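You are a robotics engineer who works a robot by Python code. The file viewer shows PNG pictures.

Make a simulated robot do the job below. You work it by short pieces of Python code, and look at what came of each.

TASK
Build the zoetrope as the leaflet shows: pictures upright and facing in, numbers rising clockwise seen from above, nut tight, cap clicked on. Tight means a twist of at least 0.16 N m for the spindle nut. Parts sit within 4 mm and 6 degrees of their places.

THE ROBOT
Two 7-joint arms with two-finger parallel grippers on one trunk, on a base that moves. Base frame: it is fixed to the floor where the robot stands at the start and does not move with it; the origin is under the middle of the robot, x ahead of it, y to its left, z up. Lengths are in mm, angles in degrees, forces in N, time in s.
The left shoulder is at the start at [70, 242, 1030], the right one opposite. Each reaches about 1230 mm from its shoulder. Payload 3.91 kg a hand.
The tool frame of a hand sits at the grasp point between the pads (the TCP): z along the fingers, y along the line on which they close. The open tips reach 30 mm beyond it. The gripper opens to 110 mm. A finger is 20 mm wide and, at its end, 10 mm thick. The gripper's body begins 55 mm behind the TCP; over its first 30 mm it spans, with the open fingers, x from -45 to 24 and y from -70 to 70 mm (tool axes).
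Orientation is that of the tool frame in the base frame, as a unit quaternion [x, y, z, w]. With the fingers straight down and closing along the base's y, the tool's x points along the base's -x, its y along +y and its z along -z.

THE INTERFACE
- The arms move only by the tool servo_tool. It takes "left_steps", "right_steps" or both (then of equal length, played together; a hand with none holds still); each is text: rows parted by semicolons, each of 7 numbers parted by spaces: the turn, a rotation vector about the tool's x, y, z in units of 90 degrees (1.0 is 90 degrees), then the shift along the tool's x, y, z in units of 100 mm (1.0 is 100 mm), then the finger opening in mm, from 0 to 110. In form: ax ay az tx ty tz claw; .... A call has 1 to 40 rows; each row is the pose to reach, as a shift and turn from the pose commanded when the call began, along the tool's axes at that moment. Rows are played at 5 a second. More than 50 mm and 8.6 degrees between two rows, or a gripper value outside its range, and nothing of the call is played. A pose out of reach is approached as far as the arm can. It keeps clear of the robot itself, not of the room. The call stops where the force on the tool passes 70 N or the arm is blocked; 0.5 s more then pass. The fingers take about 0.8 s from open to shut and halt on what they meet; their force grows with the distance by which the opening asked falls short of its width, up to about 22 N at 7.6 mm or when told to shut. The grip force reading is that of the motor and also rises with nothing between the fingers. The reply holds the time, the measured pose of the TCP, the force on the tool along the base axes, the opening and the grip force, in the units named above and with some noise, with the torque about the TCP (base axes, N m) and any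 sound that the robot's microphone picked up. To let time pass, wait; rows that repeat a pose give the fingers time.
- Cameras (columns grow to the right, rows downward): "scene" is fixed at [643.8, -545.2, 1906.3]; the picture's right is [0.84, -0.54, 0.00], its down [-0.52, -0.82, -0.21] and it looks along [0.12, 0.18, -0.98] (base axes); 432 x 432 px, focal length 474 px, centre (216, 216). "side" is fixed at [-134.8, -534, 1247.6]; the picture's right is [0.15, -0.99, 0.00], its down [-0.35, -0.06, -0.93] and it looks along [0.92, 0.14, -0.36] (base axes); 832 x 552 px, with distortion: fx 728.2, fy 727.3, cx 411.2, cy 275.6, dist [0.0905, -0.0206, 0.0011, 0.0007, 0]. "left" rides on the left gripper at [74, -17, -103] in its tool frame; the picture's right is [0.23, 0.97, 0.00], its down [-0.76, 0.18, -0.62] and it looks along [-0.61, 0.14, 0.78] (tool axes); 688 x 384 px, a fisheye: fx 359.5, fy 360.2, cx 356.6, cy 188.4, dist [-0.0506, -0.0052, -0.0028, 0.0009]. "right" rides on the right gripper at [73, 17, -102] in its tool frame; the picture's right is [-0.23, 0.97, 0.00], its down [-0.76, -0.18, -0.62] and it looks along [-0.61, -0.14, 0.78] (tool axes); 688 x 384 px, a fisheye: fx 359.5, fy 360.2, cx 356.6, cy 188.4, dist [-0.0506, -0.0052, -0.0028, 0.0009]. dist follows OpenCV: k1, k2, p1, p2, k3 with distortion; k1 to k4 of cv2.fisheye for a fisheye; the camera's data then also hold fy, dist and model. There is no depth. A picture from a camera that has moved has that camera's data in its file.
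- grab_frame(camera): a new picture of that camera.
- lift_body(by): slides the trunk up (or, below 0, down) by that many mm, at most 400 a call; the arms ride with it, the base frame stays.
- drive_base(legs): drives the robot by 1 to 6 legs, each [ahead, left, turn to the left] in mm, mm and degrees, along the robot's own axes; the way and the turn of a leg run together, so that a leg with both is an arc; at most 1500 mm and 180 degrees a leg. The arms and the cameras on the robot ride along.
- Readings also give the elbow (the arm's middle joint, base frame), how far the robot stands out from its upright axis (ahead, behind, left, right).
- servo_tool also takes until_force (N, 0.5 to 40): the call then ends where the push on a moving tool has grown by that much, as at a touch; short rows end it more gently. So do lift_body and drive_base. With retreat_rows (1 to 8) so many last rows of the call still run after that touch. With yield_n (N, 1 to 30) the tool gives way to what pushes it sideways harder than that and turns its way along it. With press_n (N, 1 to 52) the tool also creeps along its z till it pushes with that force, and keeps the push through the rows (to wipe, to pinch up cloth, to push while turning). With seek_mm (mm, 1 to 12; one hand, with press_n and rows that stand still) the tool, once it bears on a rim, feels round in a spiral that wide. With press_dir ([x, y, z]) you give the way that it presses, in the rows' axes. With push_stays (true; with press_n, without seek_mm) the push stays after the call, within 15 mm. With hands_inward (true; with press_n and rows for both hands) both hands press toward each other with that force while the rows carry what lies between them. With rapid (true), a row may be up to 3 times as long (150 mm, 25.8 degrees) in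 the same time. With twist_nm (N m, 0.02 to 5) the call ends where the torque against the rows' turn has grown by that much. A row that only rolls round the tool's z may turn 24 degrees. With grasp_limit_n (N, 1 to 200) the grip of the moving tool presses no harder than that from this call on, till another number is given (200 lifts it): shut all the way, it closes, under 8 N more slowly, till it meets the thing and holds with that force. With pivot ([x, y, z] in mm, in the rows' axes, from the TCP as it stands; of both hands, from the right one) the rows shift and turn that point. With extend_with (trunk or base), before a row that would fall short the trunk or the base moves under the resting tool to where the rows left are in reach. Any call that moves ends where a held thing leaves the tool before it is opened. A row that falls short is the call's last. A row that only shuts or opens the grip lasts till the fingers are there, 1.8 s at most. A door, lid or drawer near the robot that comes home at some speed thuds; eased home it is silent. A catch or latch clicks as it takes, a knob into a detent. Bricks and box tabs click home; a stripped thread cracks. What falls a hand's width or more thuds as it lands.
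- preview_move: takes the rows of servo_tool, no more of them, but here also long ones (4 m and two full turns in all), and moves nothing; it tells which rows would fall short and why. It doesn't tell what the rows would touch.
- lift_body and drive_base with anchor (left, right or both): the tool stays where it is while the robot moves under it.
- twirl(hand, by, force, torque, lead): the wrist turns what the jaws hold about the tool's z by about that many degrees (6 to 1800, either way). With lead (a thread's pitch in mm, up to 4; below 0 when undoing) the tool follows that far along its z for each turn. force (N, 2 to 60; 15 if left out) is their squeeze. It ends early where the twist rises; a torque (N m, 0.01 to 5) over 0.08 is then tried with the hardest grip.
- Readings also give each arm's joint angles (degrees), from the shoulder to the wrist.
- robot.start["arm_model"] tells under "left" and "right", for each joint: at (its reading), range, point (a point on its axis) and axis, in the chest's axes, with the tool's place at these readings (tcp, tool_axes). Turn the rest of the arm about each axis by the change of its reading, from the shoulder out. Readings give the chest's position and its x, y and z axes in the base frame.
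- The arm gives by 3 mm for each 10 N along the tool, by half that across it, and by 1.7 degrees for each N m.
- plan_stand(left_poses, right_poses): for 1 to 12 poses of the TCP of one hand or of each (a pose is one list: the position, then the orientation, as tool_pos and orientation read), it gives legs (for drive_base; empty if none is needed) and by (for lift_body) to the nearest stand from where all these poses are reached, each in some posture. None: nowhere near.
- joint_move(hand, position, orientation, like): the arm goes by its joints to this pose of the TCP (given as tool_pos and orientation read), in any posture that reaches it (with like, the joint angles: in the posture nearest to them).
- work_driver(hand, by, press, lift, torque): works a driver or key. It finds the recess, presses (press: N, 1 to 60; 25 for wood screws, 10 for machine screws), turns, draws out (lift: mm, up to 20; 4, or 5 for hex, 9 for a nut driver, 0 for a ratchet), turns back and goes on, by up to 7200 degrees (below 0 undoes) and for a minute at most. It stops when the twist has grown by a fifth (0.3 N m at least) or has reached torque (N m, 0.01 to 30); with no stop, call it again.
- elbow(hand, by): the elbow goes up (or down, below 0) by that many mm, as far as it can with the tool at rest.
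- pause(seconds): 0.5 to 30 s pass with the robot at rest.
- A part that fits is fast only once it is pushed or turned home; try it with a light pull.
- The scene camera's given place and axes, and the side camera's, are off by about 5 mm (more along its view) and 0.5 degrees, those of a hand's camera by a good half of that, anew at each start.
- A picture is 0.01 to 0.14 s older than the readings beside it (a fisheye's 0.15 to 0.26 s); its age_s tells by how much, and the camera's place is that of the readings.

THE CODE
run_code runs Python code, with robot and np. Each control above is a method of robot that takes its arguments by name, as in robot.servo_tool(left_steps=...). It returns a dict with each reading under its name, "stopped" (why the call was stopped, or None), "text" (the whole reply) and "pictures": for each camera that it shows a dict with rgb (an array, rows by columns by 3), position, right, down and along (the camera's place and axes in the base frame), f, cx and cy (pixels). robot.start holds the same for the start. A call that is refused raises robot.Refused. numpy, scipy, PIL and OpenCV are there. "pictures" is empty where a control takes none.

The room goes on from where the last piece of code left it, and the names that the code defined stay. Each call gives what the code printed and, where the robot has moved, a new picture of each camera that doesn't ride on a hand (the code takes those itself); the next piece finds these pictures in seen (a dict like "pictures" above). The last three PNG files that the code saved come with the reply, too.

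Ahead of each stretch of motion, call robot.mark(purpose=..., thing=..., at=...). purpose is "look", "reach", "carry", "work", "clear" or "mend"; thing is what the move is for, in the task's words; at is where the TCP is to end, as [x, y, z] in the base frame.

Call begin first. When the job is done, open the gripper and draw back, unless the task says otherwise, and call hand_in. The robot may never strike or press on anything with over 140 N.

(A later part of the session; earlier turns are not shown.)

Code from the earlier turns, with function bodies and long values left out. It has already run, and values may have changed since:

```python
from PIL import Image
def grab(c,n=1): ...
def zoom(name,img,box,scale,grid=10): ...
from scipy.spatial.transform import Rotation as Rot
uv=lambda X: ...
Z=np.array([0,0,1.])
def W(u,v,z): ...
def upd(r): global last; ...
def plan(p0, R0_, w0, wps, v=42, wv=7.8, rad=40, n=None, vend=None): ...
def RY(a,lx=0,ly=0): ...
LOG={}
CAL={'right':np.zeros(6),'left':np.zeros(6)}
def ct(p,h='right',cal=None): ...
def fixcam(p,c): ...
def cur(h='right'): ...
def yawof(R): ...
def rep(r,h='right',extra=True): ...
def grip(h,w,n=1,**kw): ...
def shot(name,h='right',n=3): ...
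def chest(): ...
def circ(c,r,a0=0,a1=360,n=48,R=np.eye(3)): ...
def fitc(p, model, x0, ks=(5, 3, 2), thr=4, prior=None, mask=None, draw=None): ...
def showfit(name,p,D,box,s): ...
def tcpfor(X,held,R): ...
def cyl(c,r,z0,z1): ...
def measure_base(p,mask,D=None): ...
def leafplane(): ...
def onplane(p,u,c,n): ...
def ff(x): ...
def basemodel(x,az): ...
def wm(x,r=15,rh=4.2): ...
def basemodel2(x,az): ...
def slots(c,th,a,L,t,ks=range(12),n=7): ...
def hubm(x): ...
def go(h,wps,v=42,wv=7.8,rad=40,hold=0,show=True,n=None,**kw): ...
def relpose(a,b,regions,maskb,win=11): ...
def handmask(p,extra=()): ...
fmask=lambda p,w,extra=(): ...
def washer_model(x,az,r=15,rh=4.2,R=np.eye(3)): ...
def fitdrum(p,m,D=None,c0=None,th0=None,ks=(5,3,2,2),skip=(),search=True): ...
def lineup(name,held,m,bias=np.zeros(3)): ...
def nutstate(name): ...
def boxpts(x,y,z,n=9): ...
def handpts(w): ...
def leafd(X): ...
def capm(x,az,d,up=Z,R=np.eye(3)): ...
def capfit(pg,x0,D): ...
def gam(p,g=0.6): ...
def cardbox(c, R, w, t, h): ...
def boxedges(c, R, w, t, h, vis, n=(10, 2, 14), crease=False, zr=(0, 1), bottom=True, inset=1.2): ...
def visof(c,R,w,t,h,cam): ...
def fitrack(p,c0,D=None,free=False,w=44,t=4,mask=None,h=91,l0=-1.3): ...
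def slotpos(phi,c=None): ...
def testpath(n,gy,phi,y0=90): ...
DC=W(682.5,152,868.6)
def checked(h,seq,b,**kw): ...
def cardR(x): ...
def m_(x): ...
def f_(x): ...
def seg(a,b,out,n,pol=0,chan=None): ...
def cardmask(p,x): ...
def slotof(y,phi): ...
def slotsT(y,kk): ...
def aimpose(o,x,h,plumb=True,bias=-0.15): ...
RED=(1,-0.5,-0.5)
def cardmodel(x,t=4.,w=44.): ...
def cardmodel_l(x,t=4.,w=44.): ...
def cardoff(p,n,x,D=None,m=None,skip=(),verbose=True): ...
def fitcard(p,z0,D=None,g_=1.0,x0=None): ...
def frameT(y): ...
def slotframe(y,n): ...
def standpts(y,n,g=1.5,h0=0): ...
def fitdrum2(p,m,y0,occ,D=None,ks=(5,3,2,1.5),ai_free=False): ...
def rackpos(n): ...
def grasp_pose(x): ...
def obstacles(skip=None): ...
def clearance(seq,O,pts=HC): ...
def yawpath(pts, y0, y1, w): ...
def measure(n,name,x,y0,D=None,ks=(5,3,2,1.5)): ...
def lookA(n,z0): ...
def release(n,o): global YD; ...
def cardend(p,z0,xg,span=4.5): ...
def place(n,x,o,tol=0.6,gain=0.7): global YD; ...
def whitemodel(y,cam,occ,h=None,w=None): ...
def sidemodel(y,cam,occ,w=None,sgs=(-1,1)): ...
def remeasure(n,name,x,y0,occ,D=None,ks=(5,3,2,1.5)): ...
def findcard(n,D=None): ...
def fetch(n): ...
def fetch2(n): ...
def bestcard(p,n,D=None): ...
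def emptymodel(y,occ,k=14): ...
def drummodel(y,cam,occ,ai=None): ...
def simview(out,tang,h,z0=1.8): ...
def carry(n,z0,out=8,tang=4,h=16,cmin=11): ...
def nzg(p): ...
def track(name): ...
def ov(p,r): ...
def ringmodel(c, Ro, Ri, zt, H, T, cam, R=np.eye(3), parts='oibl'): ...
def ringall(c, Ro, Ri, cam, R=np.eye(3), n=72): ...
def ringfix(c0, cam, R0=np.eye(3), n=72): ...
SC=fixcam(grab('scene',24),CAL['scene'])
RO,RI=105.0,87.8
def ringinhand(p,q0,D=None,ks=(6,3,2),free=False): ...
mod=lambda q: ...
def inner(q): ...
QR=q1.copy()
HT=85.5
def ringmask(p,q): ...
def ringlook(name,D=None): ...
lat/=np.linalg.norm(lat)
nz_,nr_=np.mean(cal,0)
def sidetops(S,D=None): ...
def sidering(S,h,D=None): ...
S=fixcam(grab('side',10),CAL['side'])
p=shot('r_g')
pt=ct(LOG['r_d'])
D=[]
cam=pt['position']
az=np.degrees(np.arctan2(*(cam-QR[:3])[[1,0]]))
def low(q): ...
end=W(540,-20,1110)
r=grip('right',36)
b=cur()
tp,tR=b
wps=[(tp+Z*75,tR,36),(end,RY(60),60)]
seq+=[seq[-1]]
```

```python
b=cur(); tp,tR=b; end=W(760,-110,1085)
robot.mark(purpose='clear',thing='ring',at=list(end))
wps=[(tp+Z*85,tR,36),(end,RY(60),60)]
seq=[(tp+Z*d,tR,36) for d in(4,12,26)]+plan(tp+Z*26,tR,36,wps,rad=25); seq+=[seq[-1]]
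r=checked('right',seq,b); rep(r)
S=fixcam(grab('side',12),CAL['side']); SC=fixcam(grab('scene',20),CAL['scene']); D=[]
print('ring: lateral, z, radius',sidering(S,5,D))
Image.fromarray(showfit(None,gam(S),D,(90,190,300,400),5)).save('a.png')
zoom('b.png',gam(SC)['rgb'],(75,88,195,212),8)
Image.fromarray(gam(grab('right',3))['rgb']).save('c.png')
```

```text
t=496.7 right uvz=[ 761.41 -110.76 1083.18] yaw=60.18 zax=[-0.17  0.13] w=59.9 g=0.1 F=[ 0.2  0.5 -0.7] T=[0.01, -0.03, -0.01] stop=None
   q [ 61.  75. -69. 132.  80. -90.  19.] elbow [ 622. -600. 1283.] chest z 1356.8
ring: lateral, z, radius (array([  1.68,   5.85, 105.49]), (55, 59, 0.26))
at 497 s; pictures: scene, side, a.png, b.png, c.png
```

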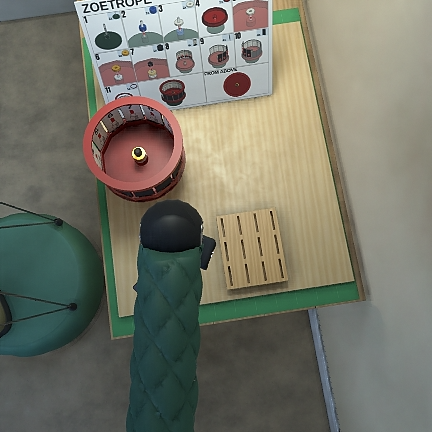

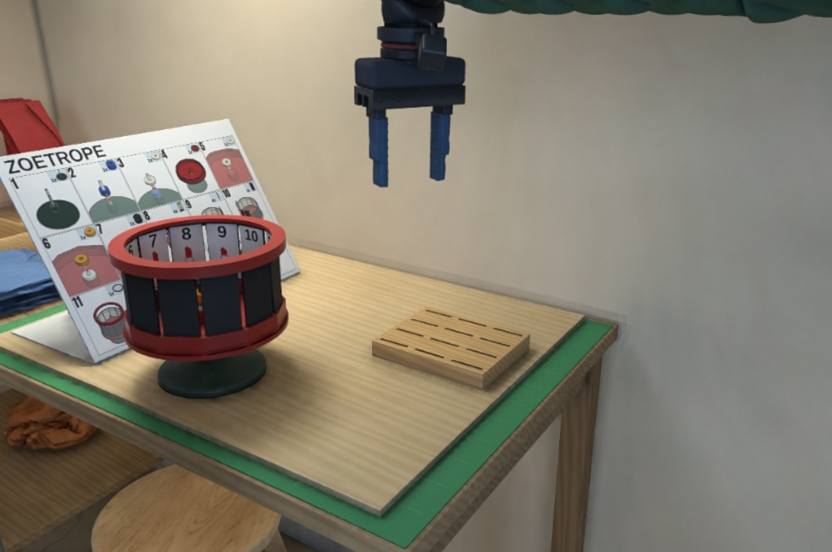

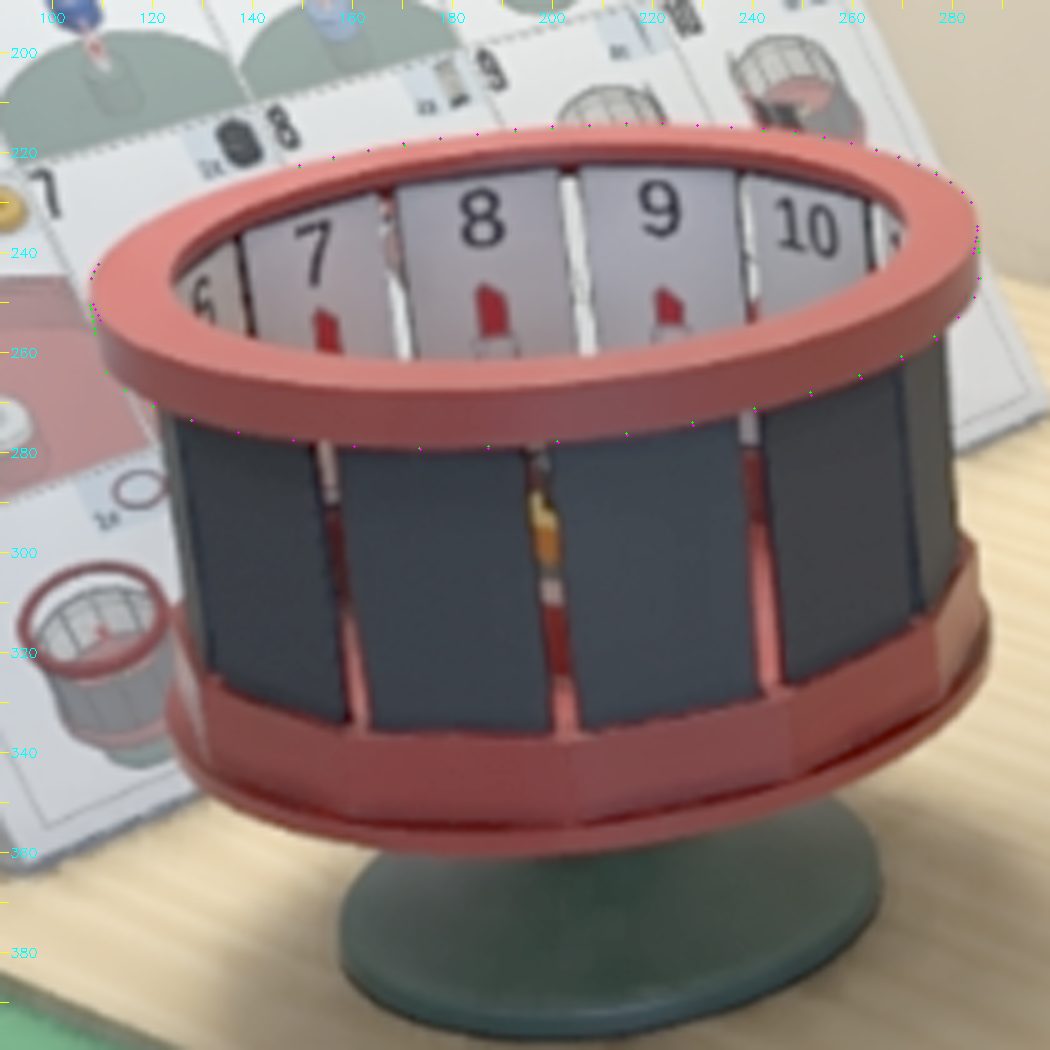

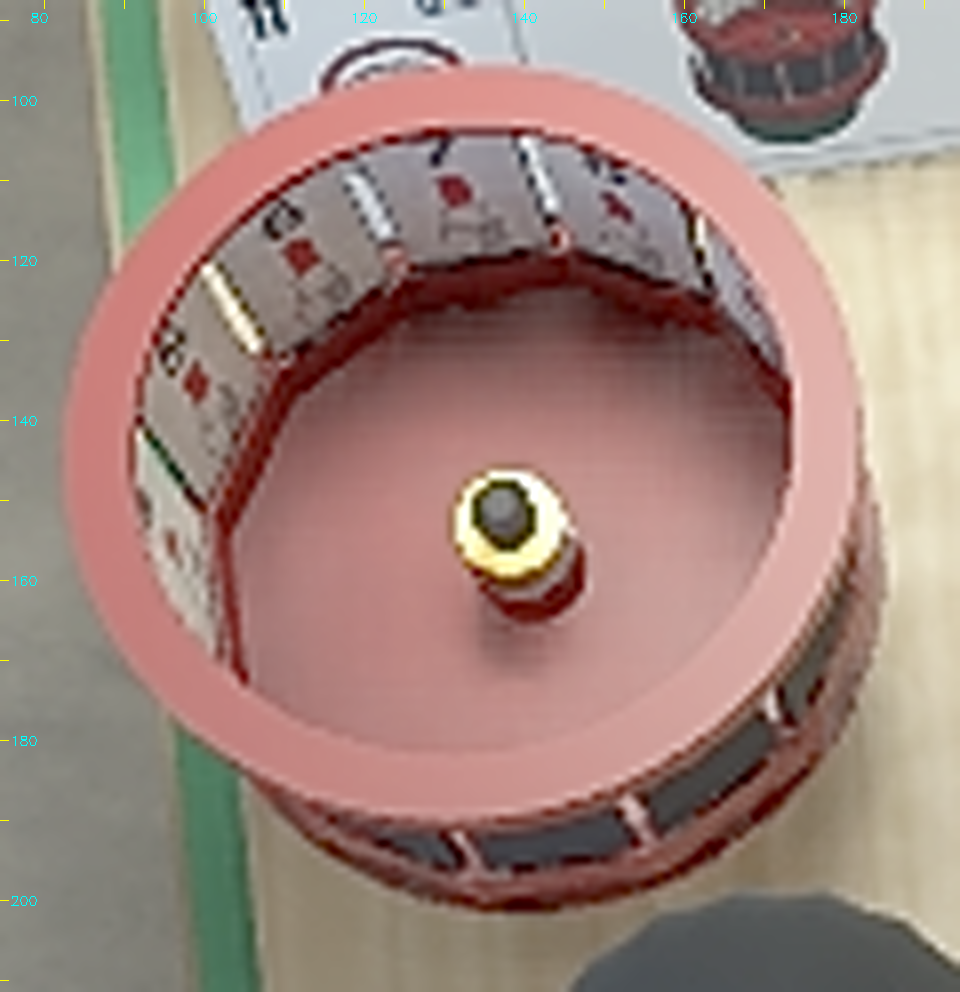

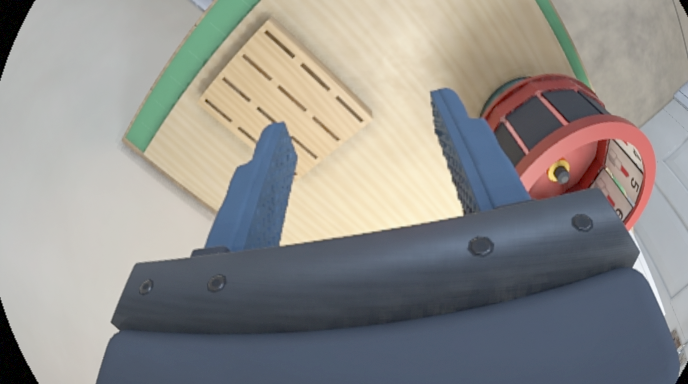

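```python
c0=DC+Z*(HT+5.8)
def rmod(q,cam):
    R=Rot.from_rotvec([q[3],q[4],0],degrees=True).as_matrix(); az=np.degrees(np.arctan2(*(cam-c0)[[1,0]]))
    return [(*circ(c0+q[:3],RO,az+95,az+265,30,R),-1,RED),(*circ(c0+q[:3],RI,az+120,az+240,20,R),1,(1,0,0))]
q,i=fitc(SC,lambda q:rmod(np.r_[q,0,0,0],SC['position']),[0,0],ks=(3,2,2),thr=3); print('ring in scene camera, from the axis',uv(np.r_[q,0])[:2],i)
az=np.degrees(np.arctan2(*(SC['position']-DC)[[1,0]]))
n_,j=fitc(SC,lambda q:[(*circ(DC+[q[0],q[1],nz_],q[2],0,350,36),-1,(0,1,0))],[0,0,15],ks=(3,2,2),thr=5); print('nut in scene camera',uv(np.r_[n_[:2],0])[:2],n_[2],j)
print('ring minus nut',uv(np.r_[q-n_[:2],0])[:2])
def smod(q):
    R=Rot.from_rotvec([q[2],q[3],0],degrees=True).as_matrix(); return ringmodel(c0+lat*q[0]+Z*q[1],RO,RI,0,13.5,5,S['position'],R,parts='oinf')
print('side: lateral, z, tilts',fitc(S,smod,[1.5,0,0,0],ks=(2,2),thr=3))
print(uv(cur('left')[0]))
```

```text
ring in scene camera, from the axis [0.27 0.21] (50, 50, 0.12)
nut in scene camera [0.97 0.79] 15.428876798717091 (36, 36, 0.15)
ring minus nut [-0.71 -0.59]
side: lateral, z, tilts (array([2.08, 0.35, 0.37, 0.13]), (80, 80, 0.15))
[ 506.82  478.38 1430.39]
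at 497 s; pictures: none, as the robot has not moved
```

Request:
hand_in()

```text
Handed in.
```

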